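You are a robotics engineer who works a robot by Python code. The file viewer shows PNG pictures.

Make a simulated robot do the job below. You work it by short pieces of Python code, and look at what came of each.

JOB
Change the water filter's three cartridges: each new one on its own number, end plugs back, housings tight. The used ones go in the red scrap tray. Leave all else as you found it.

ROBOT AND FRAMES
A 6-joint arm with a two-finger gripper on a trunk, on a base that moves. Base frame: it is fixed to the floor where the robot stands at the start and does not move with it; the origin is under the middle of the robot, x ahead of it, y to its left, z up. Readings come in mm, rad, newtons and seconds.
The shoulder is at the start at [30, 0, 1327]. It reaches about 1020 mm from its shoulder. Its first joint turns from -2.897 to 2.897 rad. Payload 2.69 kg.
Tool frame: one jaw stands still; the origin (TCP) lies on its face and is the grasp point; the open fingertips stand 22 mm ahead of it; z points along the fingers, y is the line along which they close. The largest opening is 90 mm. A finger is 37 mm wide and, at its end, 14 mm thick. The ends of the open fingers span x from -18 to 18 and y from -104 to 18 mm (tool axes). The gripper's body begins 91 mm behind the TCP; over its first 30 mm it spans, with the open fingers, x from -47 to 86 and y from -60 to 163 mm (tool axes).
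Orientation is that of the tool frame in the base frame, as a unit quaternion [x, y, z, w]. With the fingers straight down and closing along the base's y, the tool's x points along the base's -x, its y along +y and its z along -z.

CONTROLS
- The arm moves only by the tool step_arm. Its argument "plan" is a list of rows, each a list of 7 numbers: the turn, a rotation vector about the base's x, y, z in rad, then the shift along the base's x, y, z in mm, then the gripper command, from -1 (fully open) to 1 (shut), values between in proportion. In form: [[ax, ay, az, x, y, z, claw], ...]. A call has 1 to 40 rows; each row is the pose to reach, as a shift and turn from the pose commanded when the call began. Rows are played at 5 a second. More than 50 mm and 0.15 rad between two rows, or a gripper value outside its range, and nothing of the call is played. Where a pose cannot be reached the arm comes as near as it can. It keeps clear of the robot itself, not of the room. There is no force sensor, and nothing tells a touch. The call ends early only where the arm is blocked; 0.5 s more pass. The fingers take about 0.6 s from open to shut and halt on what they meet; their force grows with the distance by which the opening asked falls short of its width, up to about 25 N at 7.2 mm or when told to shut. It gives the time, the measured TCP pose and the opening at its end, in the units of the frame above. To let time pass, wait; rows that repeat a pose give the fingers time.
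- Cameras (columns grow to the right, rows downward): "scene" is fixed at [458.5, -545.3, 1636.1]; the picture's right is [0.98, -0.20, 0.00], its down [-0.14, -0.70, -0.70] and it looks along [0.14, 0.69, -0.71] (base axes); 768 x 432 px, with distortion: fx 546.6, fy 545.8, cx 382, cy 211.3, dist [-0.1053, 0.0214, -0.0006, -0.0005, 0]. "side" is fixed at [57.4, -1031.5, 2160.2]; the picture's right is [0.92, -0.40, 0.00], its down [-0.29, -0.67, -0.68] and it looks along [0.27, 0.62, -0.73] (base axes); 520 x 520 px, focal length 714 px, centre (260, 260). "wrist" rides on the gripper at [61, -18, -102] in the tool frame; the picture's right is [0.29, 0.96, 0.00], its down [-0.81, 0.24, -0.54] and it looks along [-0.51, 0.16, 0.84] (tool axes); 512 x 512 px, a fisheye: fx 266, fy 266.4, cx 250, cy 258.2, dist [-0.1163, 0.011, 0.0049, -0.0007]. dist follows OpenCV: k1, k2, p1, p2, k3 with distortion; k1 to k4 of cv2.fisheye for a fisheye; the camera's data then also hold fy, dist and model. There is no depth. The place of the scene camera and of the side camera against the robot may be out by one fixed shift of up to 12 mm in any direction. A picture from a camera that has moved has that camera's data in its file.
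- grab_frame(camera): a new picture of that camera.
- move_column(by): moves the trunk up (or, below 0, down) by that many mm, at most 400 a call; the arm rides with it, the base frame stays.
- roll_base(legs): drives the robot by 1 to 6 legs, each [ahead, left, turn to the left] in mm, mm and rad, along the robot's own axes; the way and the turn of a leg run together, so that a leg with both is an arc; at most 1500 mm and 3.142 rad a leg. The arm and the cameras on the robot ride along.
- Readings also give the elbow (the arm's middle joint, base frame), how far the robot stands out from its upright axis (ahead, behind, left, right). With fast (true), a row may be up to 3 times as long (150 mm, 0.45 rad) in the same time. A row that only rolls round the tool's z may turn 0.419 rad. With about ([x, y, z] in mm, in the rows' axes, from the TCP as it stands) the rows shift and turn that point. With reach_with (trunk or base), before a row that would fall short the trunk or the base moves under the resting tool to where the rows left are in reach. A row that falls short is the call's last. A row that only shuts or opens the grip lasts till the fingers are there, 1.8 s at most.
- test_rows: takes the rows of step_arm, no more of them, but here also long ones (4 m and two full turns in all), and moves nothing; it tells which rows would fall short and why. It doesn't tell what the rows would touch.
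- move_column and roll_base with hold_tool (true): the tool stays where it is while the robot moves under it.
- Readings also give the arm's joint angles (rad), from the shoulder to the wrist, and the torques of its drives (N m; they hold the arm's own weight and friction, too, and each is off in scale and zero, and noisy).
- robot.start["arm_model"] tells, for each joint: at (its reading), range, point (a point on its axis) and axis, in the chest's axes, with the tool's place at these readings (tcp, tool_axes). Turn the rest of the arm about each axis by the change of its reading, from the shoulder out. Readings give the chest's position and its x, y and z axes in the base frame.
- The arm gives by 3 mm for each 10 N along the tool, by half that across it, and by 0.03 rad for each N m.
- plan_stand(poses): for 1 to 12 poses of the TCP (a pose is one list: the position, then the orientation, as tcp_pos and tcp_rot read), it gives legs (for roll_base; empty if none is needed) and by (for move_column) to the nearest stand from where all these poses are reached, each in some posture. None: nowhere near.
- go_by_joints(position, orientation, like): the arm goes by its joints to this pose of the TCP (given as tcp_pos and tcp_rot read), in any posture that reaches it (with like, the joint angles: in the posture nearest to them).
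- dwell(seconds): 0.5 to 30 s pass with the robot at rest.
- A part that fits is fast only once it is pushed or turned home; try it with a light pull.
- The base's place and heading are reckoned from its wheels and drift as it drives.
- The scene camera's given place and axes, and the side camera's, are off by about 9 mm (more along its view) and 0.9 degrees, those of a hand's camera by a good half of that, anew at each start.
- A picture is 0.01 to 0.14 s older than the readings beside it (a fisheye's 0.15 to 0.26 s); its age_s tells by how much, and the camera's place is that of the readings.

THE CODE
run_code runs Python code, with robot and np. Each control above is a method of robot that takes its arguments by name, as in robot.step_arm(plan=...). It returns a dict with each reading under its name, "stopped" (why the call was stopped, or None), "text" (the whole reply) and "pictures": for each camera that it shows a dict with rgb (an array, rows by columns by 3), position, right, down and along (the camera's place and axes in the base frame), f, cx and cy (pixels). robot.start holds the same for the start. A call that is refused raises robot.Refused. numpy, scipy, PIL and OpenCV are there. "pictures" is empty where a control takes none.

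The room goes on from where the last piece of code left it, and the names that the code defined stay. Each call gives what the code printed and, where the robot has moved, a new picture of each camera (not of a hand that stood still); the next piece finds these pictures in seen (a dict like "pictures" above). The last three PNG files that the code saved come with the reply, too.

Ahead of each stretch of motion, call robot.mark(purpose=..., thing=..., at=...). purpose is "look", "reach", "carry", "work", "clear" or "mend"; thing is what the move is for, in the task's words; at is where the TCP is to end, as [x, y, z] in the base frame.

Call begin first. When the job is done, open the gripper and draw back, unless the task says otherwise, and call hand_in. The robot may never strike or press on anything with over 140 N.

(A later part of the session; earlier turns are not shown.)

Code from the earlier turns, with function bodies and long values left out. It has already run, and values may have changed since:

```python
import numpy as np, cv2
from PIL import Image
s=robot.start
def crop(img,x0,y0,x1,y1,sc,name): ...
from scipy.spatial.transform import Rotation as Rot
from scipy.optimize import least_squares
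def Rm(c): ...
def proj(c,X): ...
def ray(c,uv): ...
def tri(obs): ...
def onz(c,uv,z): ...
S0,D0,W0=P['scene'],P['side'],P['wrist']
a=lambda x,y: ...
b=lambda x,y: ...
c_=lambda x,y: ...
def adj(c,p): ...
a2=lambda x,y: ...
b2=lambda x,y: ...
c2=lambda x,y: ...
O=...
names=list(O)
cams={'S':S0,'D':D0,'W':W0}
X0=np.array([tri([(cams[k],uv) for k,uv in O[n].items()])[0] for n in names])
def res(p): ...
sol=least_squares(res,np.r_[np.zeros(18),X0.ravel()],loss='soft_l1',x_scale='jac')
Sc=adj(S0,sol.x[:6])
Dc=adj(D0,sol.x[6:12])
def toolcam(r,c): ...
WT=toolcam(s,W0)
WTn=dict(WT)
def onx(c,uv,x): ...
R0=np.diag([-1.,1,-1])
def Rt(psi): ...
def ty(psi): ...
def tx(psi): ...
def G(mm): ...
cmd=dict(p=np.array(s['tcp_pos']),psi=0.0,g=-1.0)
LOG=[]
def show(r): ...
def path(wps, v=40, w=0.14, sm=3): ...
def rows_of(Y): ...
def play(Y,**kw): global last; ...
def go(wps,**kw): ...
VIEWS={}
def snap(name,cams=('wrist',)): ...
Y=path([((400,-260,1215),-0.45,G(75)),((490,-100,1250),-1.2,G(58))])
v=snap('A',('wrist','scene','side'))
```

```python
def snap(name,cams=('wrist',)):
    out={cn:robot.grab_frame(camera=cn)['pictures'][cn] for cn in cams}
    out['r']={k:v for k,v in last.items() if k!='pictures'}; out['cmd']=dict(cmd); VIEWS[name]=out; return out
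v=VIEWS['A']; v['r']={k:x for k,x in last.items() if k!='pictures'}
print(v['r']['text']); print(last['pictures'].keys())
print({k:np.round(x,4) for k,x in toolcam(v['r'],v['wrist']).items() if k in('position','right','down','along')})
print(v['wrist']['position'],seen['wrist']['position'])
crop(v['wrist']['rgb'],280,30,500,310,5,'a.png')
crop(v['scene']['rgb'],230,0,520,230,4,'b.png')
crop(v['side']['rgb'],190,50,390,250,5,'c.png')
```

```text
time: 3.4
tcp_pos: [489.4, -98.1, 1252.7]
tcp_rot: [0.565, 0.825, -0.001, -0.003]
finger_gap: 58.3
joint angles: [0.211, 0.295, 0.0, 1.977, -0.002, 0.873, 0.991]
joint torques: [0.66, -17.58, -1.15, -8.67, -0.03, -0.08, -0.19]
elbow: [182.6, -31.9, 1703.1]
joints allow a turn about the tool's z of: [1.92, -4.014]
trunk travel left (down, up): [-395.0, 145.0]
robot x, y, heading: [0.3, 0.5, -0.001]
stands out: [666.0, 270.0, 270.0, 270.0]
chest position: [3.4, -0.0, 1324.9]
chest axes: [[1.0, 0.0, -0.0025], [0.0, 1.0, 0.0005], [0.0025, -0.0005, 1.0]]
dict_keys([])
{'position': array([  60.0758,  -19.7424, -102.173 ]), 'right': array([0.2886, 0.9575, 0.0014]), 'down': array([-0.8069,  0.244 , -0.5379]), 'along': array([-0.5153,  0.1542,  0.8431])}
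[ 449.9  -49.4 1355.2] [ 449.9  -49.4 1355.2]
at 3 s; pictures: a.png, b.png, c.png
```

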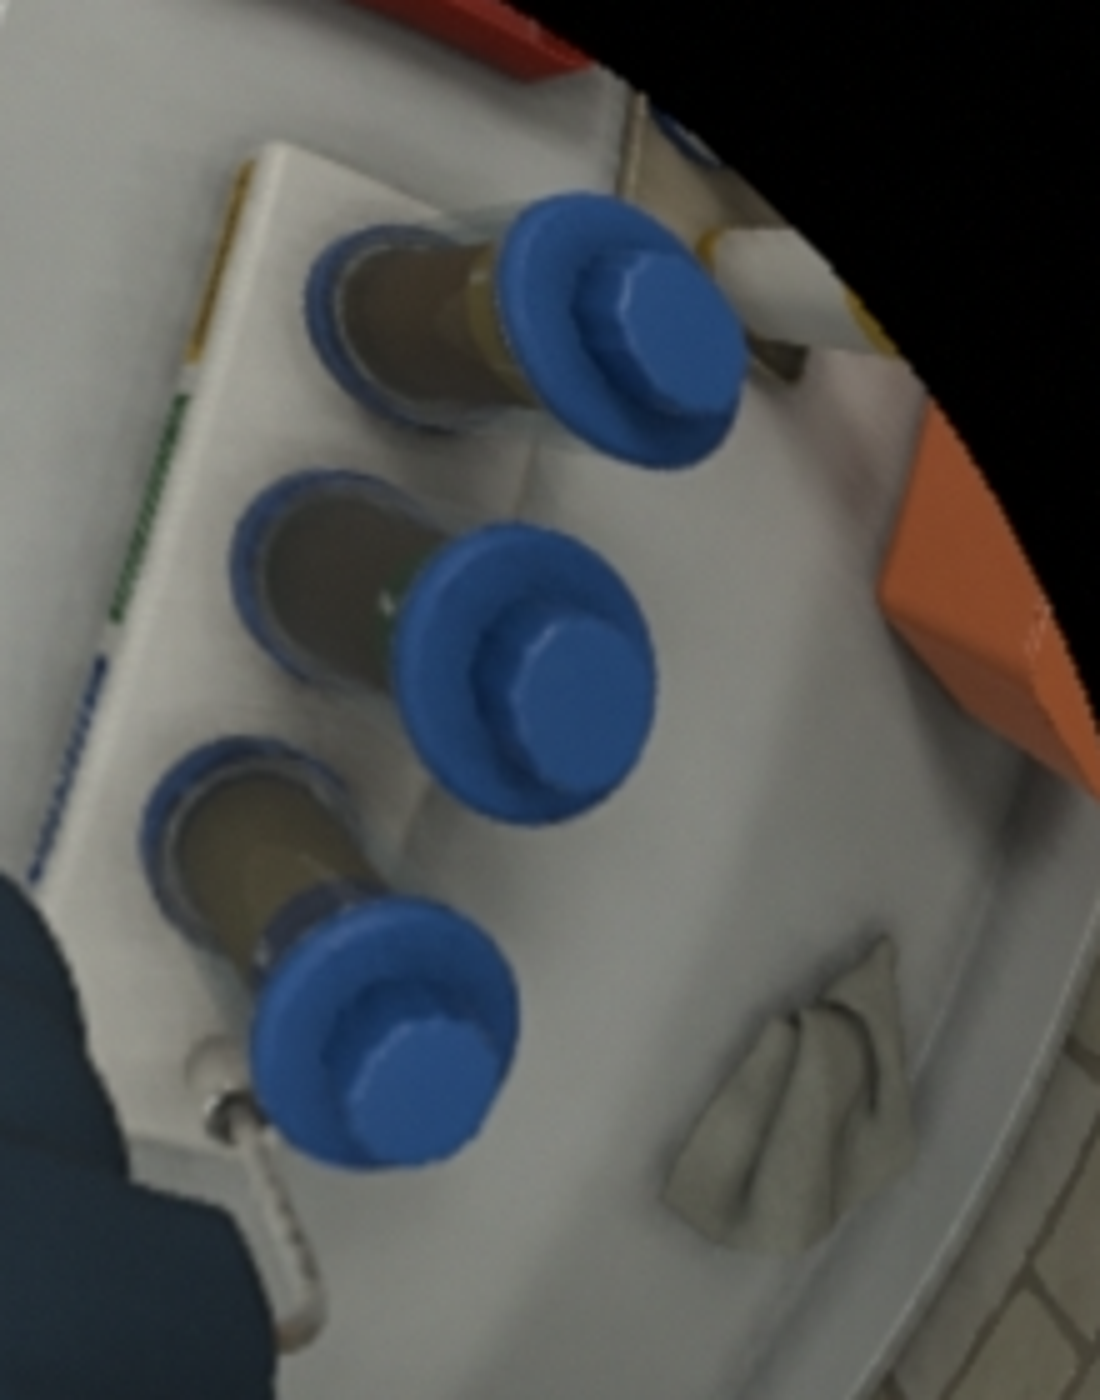

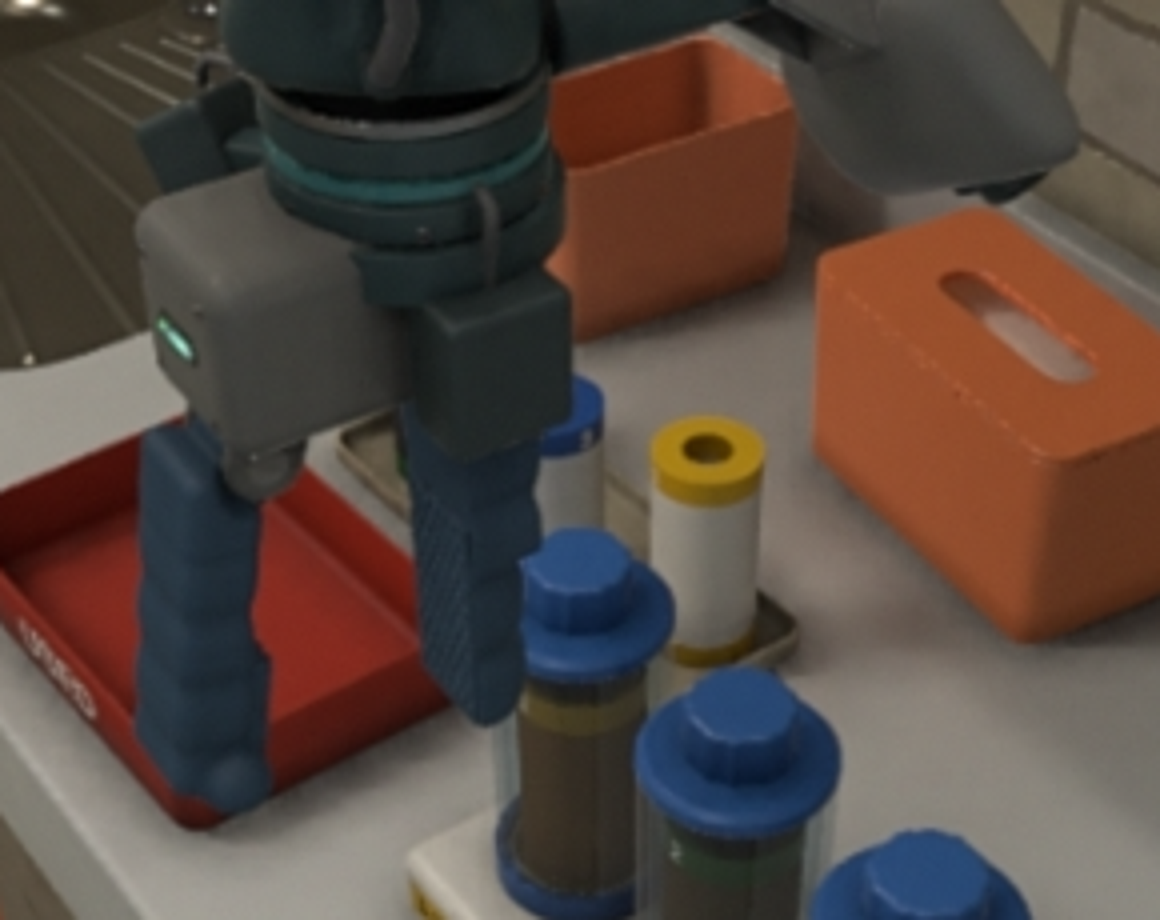

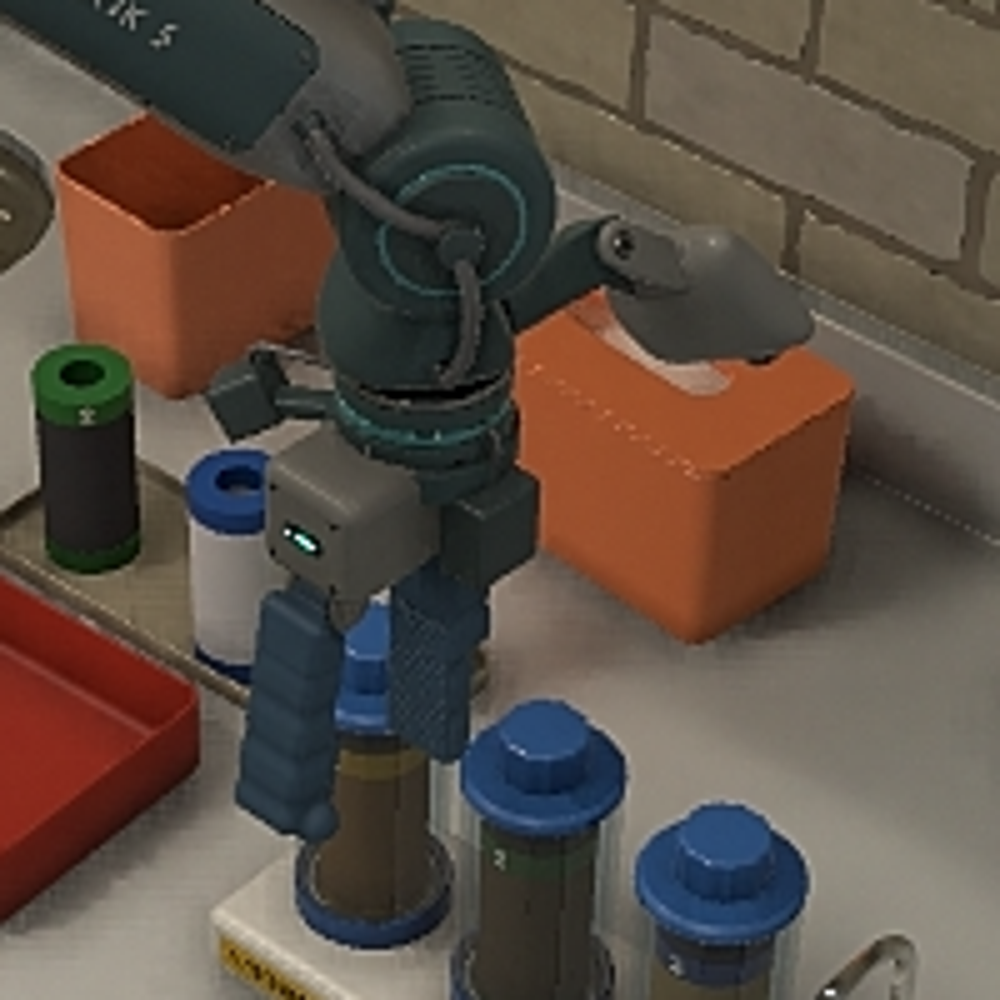

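```python
def cr(x0,y0,sc): return lambda x,y:(x0+x/sc-.5,y0+y/sc-.5)
f=cr(280,30,5)
for n in('door','labG'): O.pop(n)
O['k1']['A']=f(682,332); O['k2']['A']=f(580,702); O['k3']['A']=f(424,1090); O['bcL']['A']=f(272,147); O['tis']['A']=f(880,598)
CAM={'S':S0,'D':D0,'W':W0,'A':VIEWS['A']['wrist']}
def adjw(c,h,n=np.zeros(6)):
    # h: hand-eye error in the camera's own axes ; n: reading noise in base axes
    M=Rm(c).T; return adj(adj(c,np.r_[M@h[:3],M@h[3:]]),n)
GROUPS=[['k1','k2','k3'],['nY','nB','nG'],['bc1','bc2','bcL'],['r1','r2','r3','r4'],['tis','tub','r2b','cloth']]
def BA(extra=None,verbose=True):
    global CC,XX,HE
    names=list(O); wk=[k for k in CAM if k not in 'SD']; n0=18+6*len(wk)
    def cs_(p):
        cs={'S':adj(S0,p[:6]),'D':adj(D0,p[6:12])}
        for i,k in enumerate(wk): cs[k]=adjw(CAM[k],p[12:18],p[18+6*i:24+6*i])
        return cs
    X0=np.array([XX[n] if n in XX else tri([(CC.get(k,CAM[k]),uv) for k,uv in O[n].items()])[0] for n in names])
    def res(p):
        cs=cs_(p); X=dict(zip(names,p[n0:].reshape(-1,3))); r=[]
        for n in names:
            sg=0.5 if n[0] in'knps' else 1.2
            for k,uv in O[n].items(): r+=list((proj(cs[k],X[n])[0]-uv)/sg)
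        for i,(sp,sr) in enumerate([(9,.015),(9,.015),(3,.006)]+[(0.8,.002)]*len(wk)):
            r+=list(p[6*i:6*i+3]/sp)+list(p[6*i+3:6*i+6]/sr)
        for g in GROUPS:
            z=np.array([X[n][2] for n in g]); r+=list((z-z.mean())/(0.4 if g[0][0] in'kn' else 1.5))
        r+=list((X['k1']+X['k3']-2*X['k2'])/0.7)
        if extra: r+=list(extra(X,cs,p))
        return np.array(r)
    so=least_squares(res,np.r_[np.zeros(n0),X0.ravel()],loss='soft_l1',x_scale='jac')
    CC=cs_(so.x); XX=dict(zip(names,so.x[n0:].reshape(-1,3))); HE=so.x[12:18]
    cov=np.linalg.inv(so.jac.T@so.jac); sd=np.sqrt(np.diag(cov))
    if verbose:
        np.set_printoptions(suppress=True,linewidth=160)
        print(so.x[:n0].reshape(-1,6).round(4),'cost',round(so.cost,1),'HE sd',sd[12:18].round(4))
        for i,n in enumerate(names): print(n,XX[n].round(1),sd[n0+3*i:n0+3*i+3].round(1),{k:list((proj(CC[k],XX[n])[0]-uv).round(1).tolist()) for k,uv in O[n].items()})
CC={'S':Sc,'D':Dc}; XX={}
BA()
```

```text
[[-4.414   2.6902 -3.2939 -0.0081  0.0164  0.0048]
 [ 0.423  -2.6993  8.4062  0.0038  0.0035 -0.0018]
 [ 1.8423  5.7855  2.9318 -0.0041 -0.0025 -0.0053]
 [-0.0167  0.2204 -0.1929 -0.0003 -0.0001  0.0004]
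 [ 0.0447 -0.2204  0.1669 -0.0003 -0.0001 -0.0001]] cost 28.9 HE sd [2.5069 5.8917 4.1453 0.0053 0.0045 0.0061]
k1 [ 560.8   98.1 1113.2] [3.6 5.5 7.1] {'S': [-0.1, -0.1], 'D': [0.4, 0.1], 'W': [-0.8, -0.2], 'A': [-0.1, -0.1]}
k2 [ 601.7    6.9 1113.1] [3.2 4.7 7.1] {'S': [-0.3, -0.1], 'D': [0.3, -0.1], 'W': [0.8, -0.2], 'A': [0.3, 0.1]}
k3 [ 642.5  -84.  1113.1] [2.9 4.1 7.1] {'S': [0.3, 0.1], 'D': [-0.4, -0.2], 'A': [-0.2, 0.1]}
nY [ 655.8  282.4 1020.2] [4.8 8.3 8.7] {'S': [0.1, -0.1], 'D': [-0.1, 0.1]}
nB [ 589.6  336.3 1020.3] [5.  9.  8.7] {'S': [0.1, 0.0], 'D': [-0.1, 0.1], 'W': [0.1, -0.0]}
nG [ 548.4  455.4 1020.2] [ 5.7 10.5  8.7] {'S': [-0.0, 0.1], 'D': [-0.3, -0.0], 'W': [-0.3, 0.3]}
bc1 [ 637.6 -218.   943.3] [3.6 4.7 9.9] {'S': [0.4, 0.2], 'D': [-0.7, -0.3]}
bc2 [ 744.5 -169.4  943.4] [4.2 5.3 9.9] {'S': [0.2, -0.0], 'D': [-0.3, 0.1]}
bcL [485.5 120.1 943.3] [4.1 7.2 9.7] {'S': [0.1, 0.9], 'W': [0.4, 0.6], 'A': [0.2, -0.5]}
tis [817.  246.6 902. ] [ 6.1  8.7 10.3] {'S': [-0.0, -0.3], 'D': [0.3, 0.0], 'A': [-0.4, -0.1]}
tub [640.2 564.6 902. ] [ 7.  13.  10.3] {'S': [-0.2, 0.3], 'D': [0.2, -0.4]}
tubT [ 641.5  560.6 1018.8] [ 7.6 16.5 11.5] {'S': [0.5, 0.0], 'D': [-0.0, 0.3], 'W': [2.0, 0.1]}
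r1 [288.4 403.4 949.4] [ 6.4 12.2  9.8] {'S': [0.3, 0.2], 'D': [-0.2, -0.1], 'W': [0.3, -0.1]}
r2 [390.1 197.4 949. ] [5.1 9.3 9.9] {'S': [-1.3, 0.2], 'D': [0.0, -0.3], 'W': [-0.8, 1.4]}
r3 [534.9 268.5 949.3] [ 5.1 10.1  9.8] {'S': [-0.0, -0.1], 'W': [-0.2, -0.1]}
r4 [432.7 477.5 949.5] [ 6.6 13.4  9.9] {'S': [0.7, -0.0], 'W': [0.5, -1.1]}
r2b [391.  200.5 902. ] [ 5.1  9.1 10.2] {'S': [-0.4, -0.2], 'D': [0.2, -0.2], 'W': [-0.7, -0.2]}
cloth [ 965.7 -285.7  902. ] [ 7.4  4.1 10.2] {'S': [-1.1, -0.2], 'D': [19.9, 0.8], 'W': [0.1, 0.9]}
at 3 s; pictures: none, as the robot has not moved
```

```python
O.pop('cloth'); GROUPS[-1].remove('cloth')
C1=np.array([560.8,98.1,0]); psi=-2.6
Y=path([((535,20,1235),-2.0,G(58)),(C1+25*ty(psi)+[0,0,1172],psi,G(58))])
print(robot.test_rows(plan=rows_of(Y))['text'])
r=play(Y)
v=snap('B',('wrist','scene','side'))
crop(v['wrist']['rgb'],0,0,512,512,2.5,'a.png')
crop(v['scene']['rgb'],280,0,520,230,5,'b.png')
```

```text
every row is in reach
t 7.0 stop None tcp [572.9, 78.8, 1173.7] err [-0.8  2.1  1.7] rot err [ 0.002  0.001 -0.001] gap 58.3
   q [-0.143, 0.56, 0.0, 1.789, 0.0, 0.791, 2.744] tau [-0.56, -22.63, -1.24, -9.26, -0.14, 0.03, -0.13]
at 7 s; pictures: scene, wrist, side, a.png, b.png
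```

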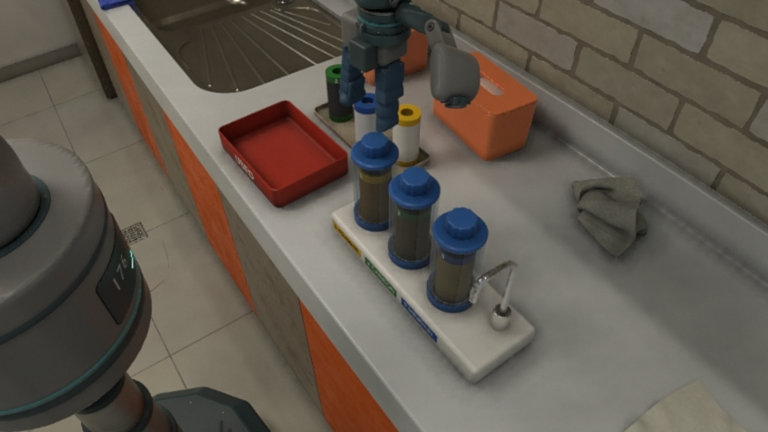

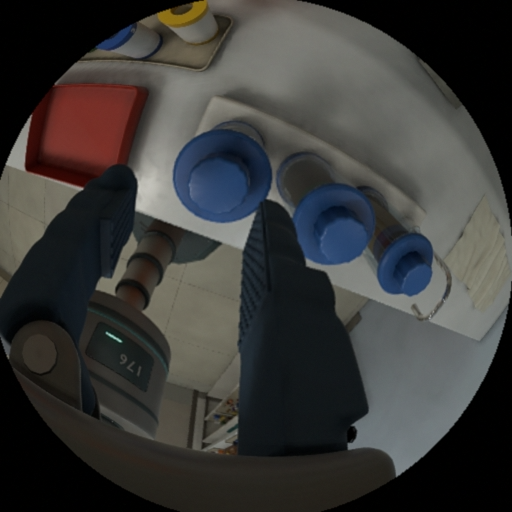

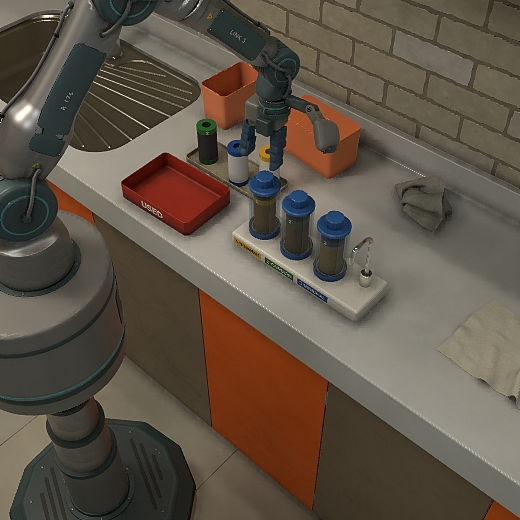

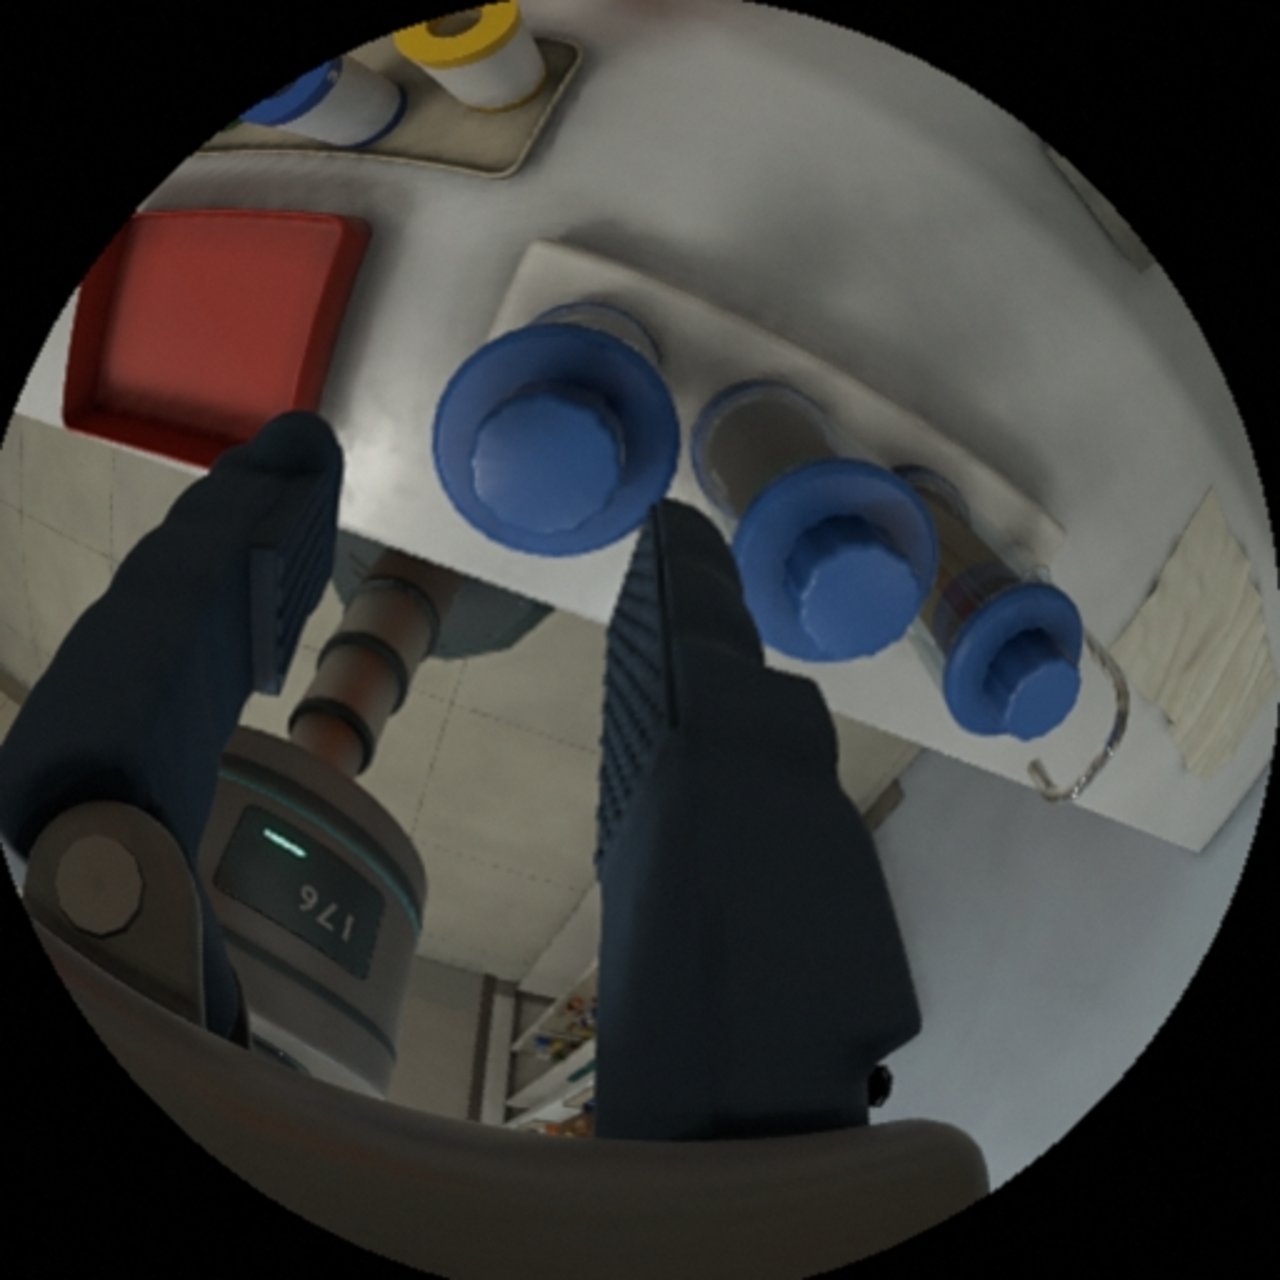

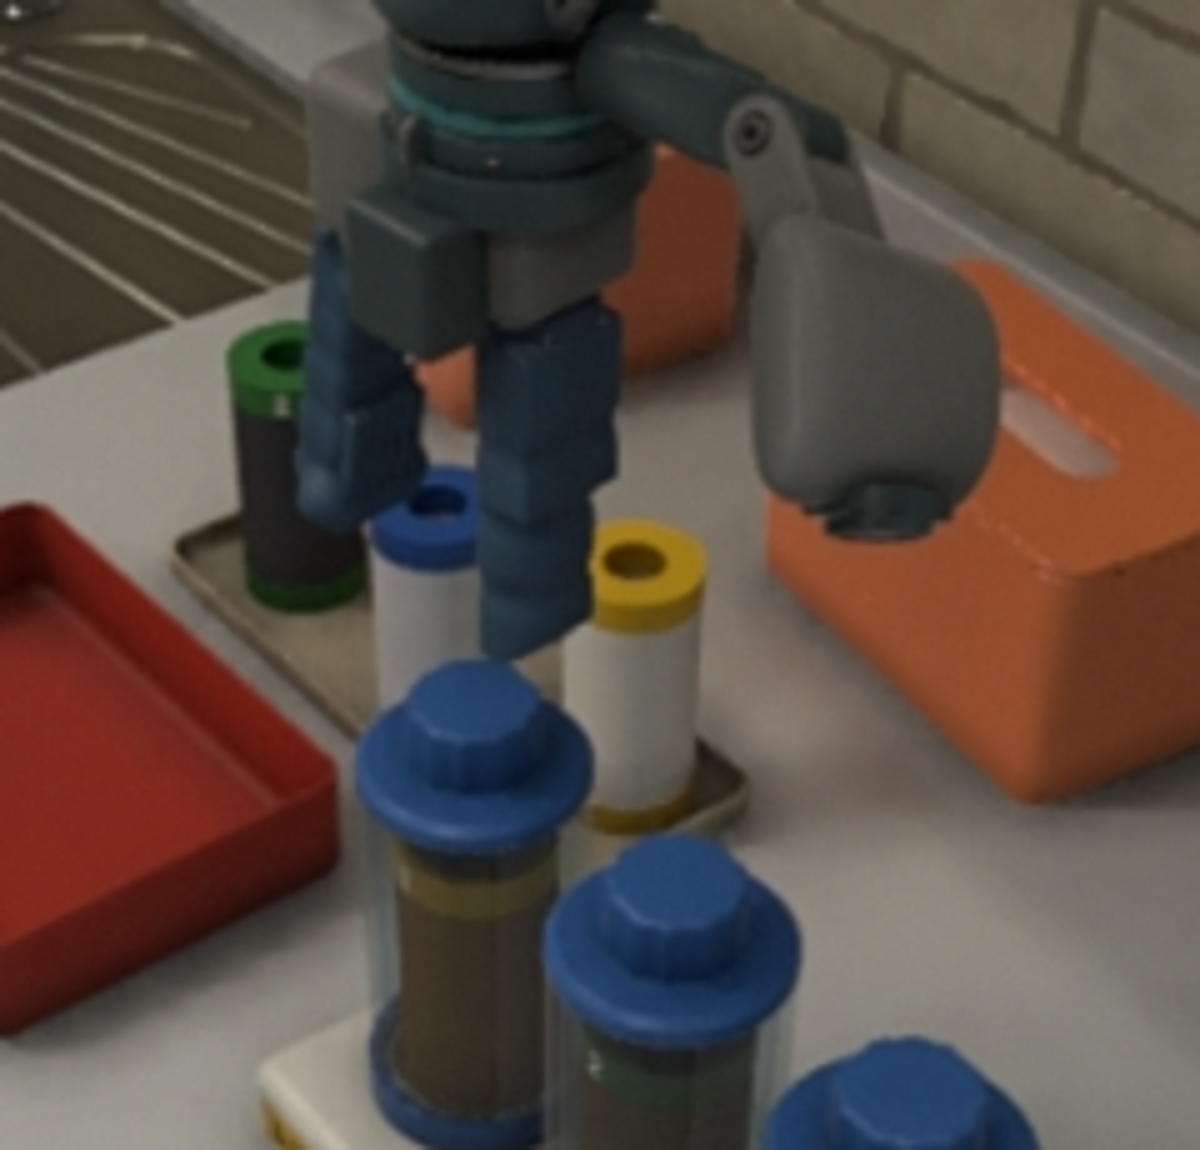

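```python
def enh(img,g=0.6): return (255*(img/255.)**g).astype(np.uint8)
crop(enh(v['wrist']['rgb']),160,90,450,330,5,'a.png')
crop(enh(v['wrist']['rgb']),0,0,260,200,5,'b.png')
crop(enh(v['wrist']['rgb'],.45),0,140,380,460,3.5,'c.png')
print({k:np.round(x,4) for k,x in toolcam(v['r'],v['wrist']).items() if k in('position','right','down','along')}); print(v['r']['text'])
```

```text
{'position': array([  60.0963,  -18.6363, -103.1322]), 'right': array([ 0.2887,  0.9574, -0.0018]), 'down': array([-0.8077,  0.2424, -0.5375]), 'along': array([-0.5142,  0.1566,  0.8433])}
time: 7.0
tcp_pos: [572.9, 78.8, 1173.7]
tcp_rot: [0.964, 0.267, 0.0, -0.001]
finger_gap: 58.3
joint angles: [-0.143, 0.56, 0.0, 1.789, 0.0, 0.791, 2.744]
joint torques: [-0.56, -22.63, -1.24, -9.26, -0.14, 0.03, -0.13]
elbow: [275.8, 35.0, 1650.8]
joints allow a turn about the tool's z of: [0.175, -5.76]
trunk travel left (down, up): [-395.0, 145.0]
robot x, y, heading: [0.3, 0.5, -0.001]
stands out: [672.0, 270.0, 270.0, 270.0]
chest position: [4.9, 0.9, 1325.0]
chest axes: [[1.0, 0.0, -0.0032], [0.0, 1.0, -0.0004], [0.0032, 0.0004, 1.0]]
at 7 s; pictures: a.png, b.png, c.png
```

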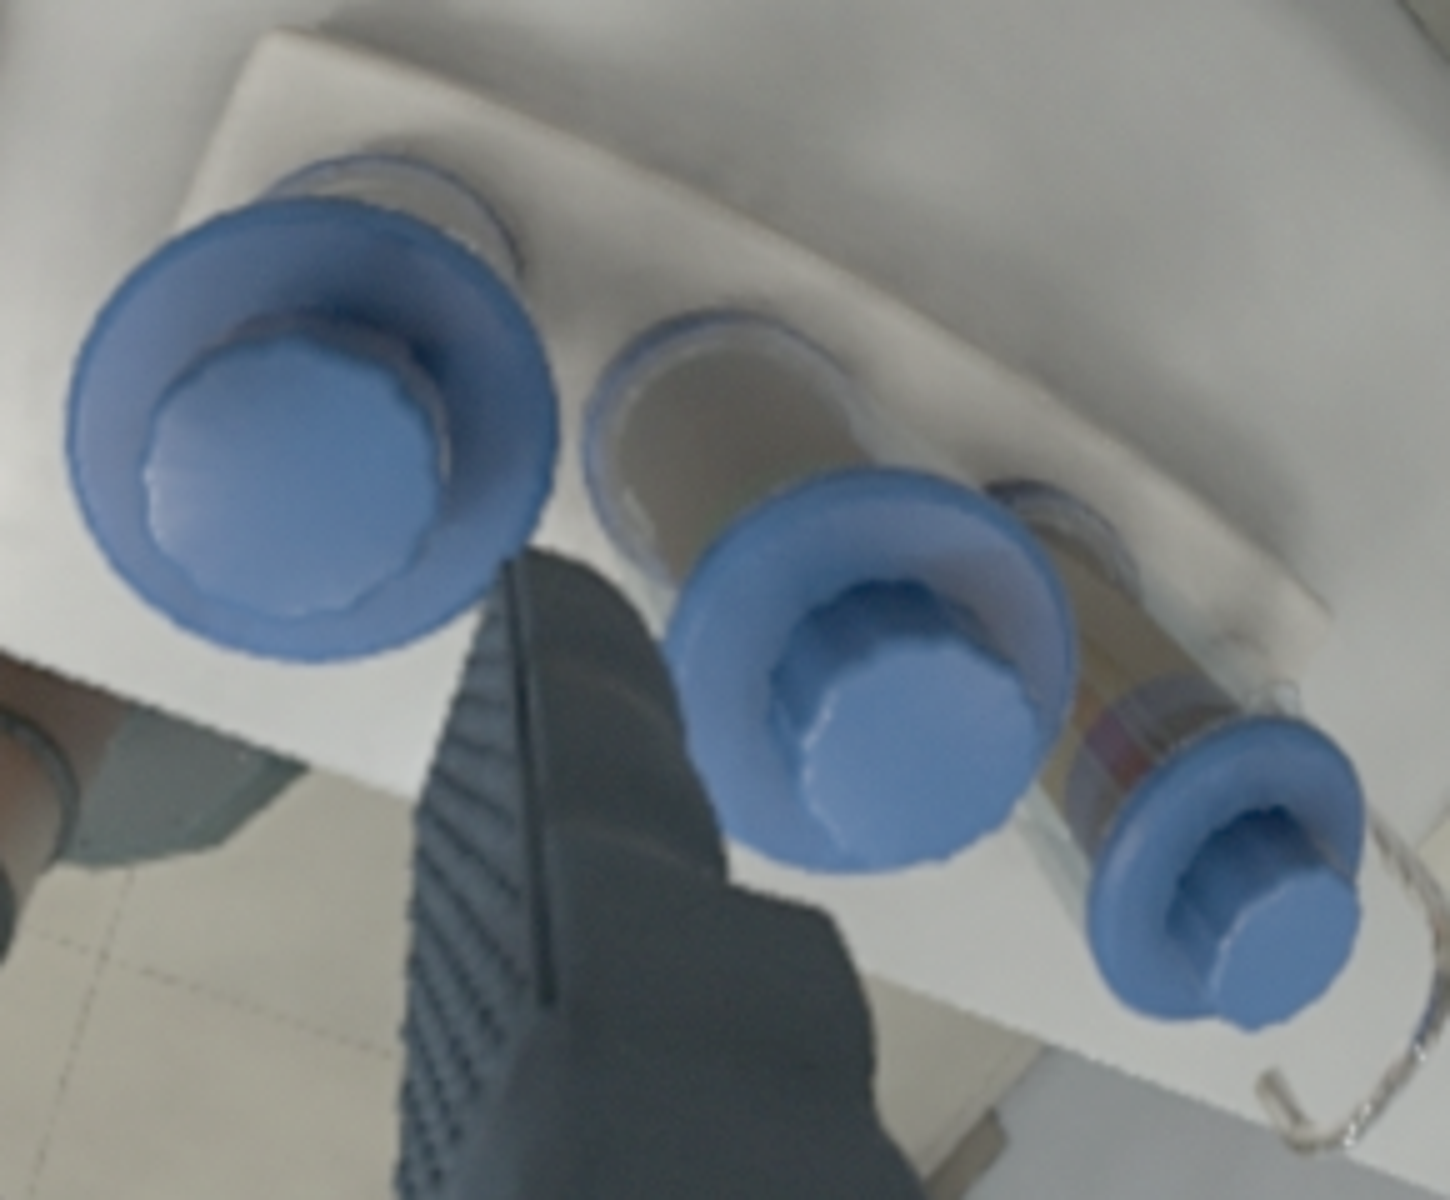

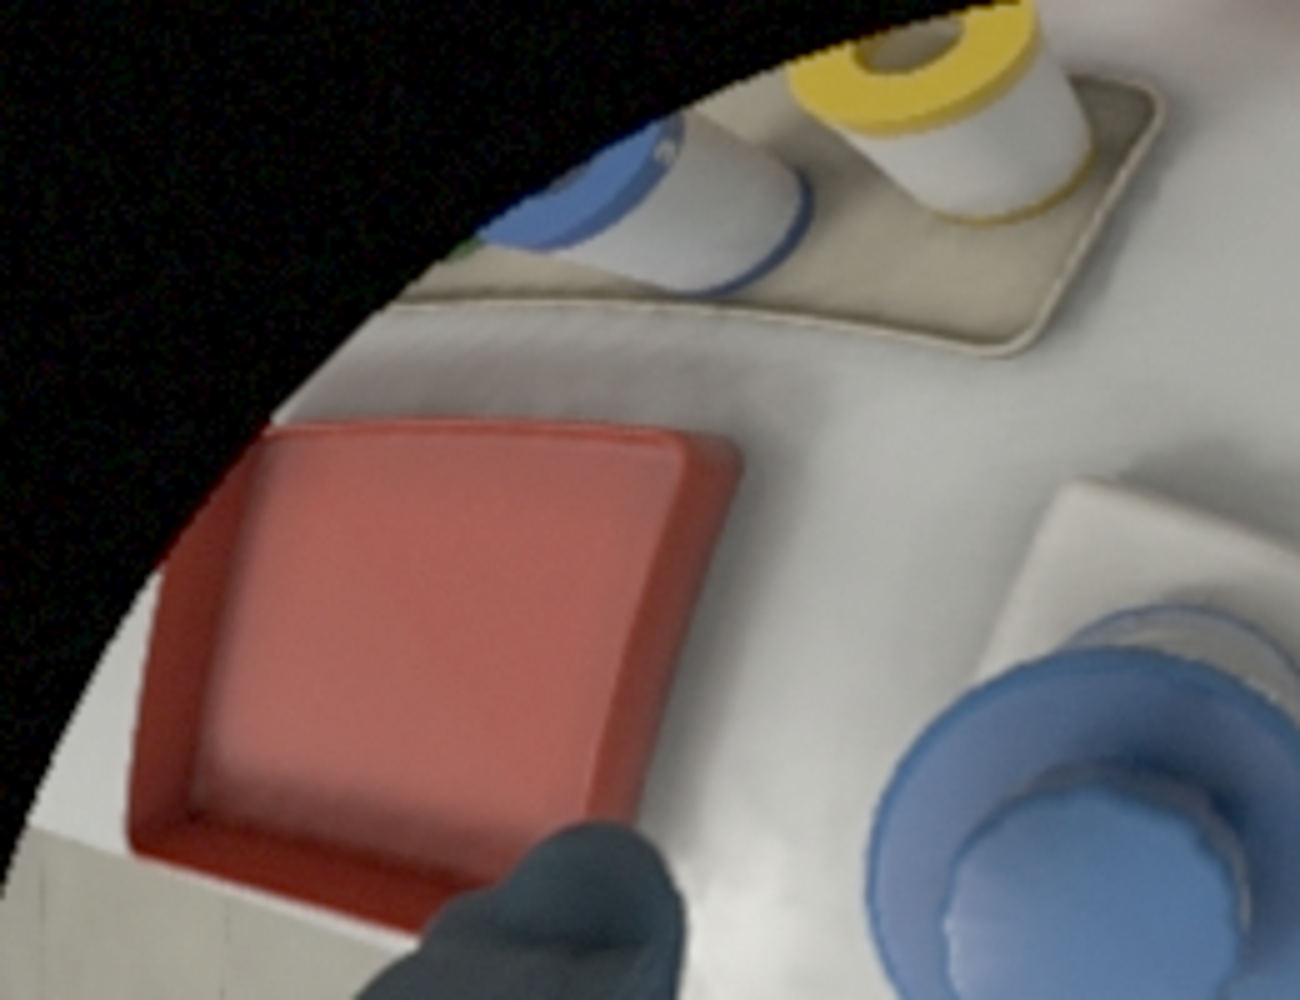

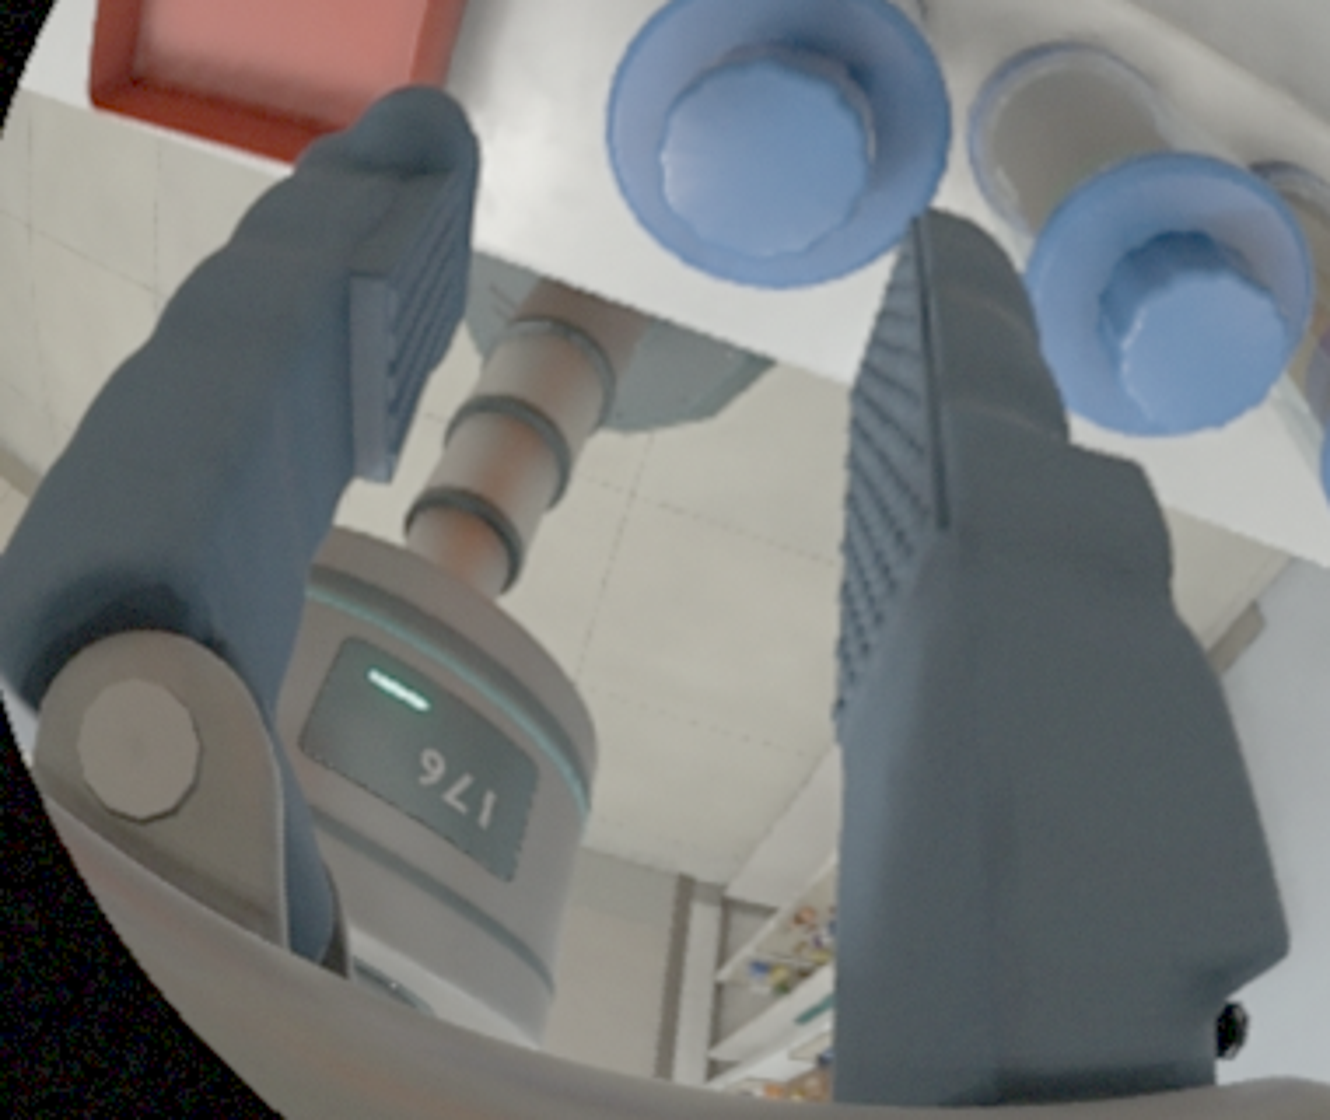

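```python
CAM['B']=VIEWS['B']['wrist']
f=cr(160,90,5); g=cr(0,0,5)
O['k1']['B']=f(291,476); O['k2']['B']=f(920,755); O['k3']['B']=f(1288,948); O['bc2']['B']=f(1328,618)
O['r1']['B']=g(130,845); O['r3']['B']=g(682,436); O['nY']['B']=g(908,40)
O['tr1']={'S':a2(1147,782),'B':g(1160,95),'D':b2(748,525)}
BA()
def circ(C,r,n=60):
    t=np.linspace(0,2*np.pi,n); return np.array(C)+r*np.stack([np.cos(t),np.sin(t),0*t],1)
from PIL import ImageDraw
def over(c,img,box,sc,curves,name,g=0.6):
    x0,y0,x1,y1=box
    im=Image.fromarray(enh(img,g)[y0:y1,x0:x1]).resize((int((x1-x0)*sc),int((y1-y0)*sc)),Image.BICUBIC); d=ImageDraw.Draw(im)
    cols=['red','lime','yellow','magenta','cyan']
    for i,cv in enumerate(curves):
        uv=(proj(c,cv)+.5-[x0,y0])*sc
        for u in uv: d.ellipse([u[0]-1,u[1]-1,u[0]+1,u[1]+1],fill=cols[i%5])
    im.save(name)
cv=[]
for k in('k1','k2','k3'): cv+=[circ(XX[k],19),circ(XX[k]-[0,0,20],19),circ(XX[k]-[0,0,25],36),circ(XX[k]-[0,0,170],36),circ(XX[k],.1,2)]
over(CC['B'],CAM['B']['rgb'],(160,90,450,330),5,cv,'a.png')
over(CC['S'],S0['rgb'],(320,120,520,330),6,cv,'b.png')
over(CC['A'],CAM['A']['rgb'],(290,50,450,280),5,cv,'c.png')
```

```text
[[-6.1263  1.3284 -0.4708 -0.0119  0.0124  0.0055]
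 [ 1.4031 -0.2878  4.9493  0.0024  0.0012 -0.0006]
 [ 1.6253  6.8029  3.3805 -0.0029 -0.0039 -0.0055]
 [-0.0786  0.1687 -0.3134 -0.0003  0.0003  0.0003]
 [ 0.1675 -0.2276  0.0822 -0.0006 -0.0004 -0.    ]
 [-0.0568  0.0458  0.1842  0.0002  0.0002 -0.0001]] cost 13.9 HE sd [1.5598 3.4127 4.4226 0.0041 0.0038 0.0046]
k1 [ 561.4   97.1 1112.4] [1.5 1.6 5.7] {'S': [0.1, -0.2], 'D': [0.3, -0.1], 'W': [-0.7, -0.3], 'A': [-0.3, -0.0], 'B': [-0.1, 0.2]}
k2 [ 602.2    5.9 1112.4] [1.2 1.2 5.7] {'S': [-0.4, -0.0], 'D': [0.2, -0.1], 'W': [0.9, -0.3], 'A': [0.2, 0.1], 'B': [0.4, -0.3]}
k3 [ 643.4  -85.1 1112.4] [1.1 1.1 5.7] {'S': [0.2, 0.2], 'D': [-0.2, -0.1], 'A': [0.0, 0.1], 'B': [-0.3, 0.2]}
nY [ 655.8  279.6 1020.1] [2.4 3.7 6.8] {'S': [-0.1, 0.1], 'D': [-0.1, 0.1], 'B': [0.0, -0.1]}
nB [ 589.8  333.2 1020. ] [2.7 4.4 6.8] {'S': [0.1, 0.0], 'D': [-0.1, 0.1], 'W': [0.1, 0.1]}
nG [ 548.4  451.4 1020. ] [3.1 5.3 6.8] {'S': [-0.0, 0.1], 'D': [-0.2, -0.0], 'W': [-0.2, 0.3]}
bc1 [ 639.4 -219.5  941.9] [2.3 2.7 6.9] {'S': [0.3, -0.1], 'D': [-0.4, 0.3]}
bc2 [ 746.7 -170.3  941.8] [2.2 2.1 6.7] {'S': [-0.2, -0.3], 'D': [0.1, 0.5], 'B': [0.3, 0.0]}
bcL [486.1 119.1 941.8] [2.2 3.4 6.8] {'S': [-0.0, 0.5], 'W': [0.4, 0.3], 'A': [0.2, -0.1]}
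tis [818.4 245.9 900.7] [4.8 6.7 8.7] {'S': [-0.3, -0.4], 'D': [0.4, 0.0], 'A': [-0.3, 0.1]}
tub [640.7 561.9 900.8] [ 4.8 10.1  8.8] {'S': [-0.2, 0.3], 'D': [0.2, -0.4]}
tubT [ 641.6  557.6 1017.9] [ 5.5 13.1  9.8] {'S': [0.5, 0.1], 'D': [-0.0, 0.2], 'W': [2.1, 0.1]}
r1 [289.  396.3 950.4] [3.6 5.  6.7] {'S': [0.2, 0.2], 'D': [-0.2, 0.2], 'W': [0.3, -0.3], 'B': [0.0, -0.4]}
r2 [390.7 192.8 949.8] [3.  4.7 6.9] {'S': [-1.3, 0.1], 'D': [-0.0, -0.2], 'W': [-1.0, 1.4]}
r3 [536.  264.5 949.8] [2.5 3.7 6.8] {'S': [0.2, -0.2], 'W': [-0.5, 0.3], 'B': [-0.3, 0.3]}
r4 [433.  471.  950.3] [4.2 7.4 6.9] {'S': [0.7, -0.0], 'W': [0.5, -1.1]}
r2b [392.  197.9 900.9] [2.8 7.  8.7] {'S': [-0.2, -0.4], 'D': [0.1, -0.0], 'W': [-1.0, -0.4]}
tr1 [700.9 261.3 918.7] [3.4 5.4 9.3] {'S': [0.3, -0.3], 'B': [-0.5, 0.4], 'D': [0.8, 0.2]}
at 7 s; pictures: a.png, b.png, c.png
```

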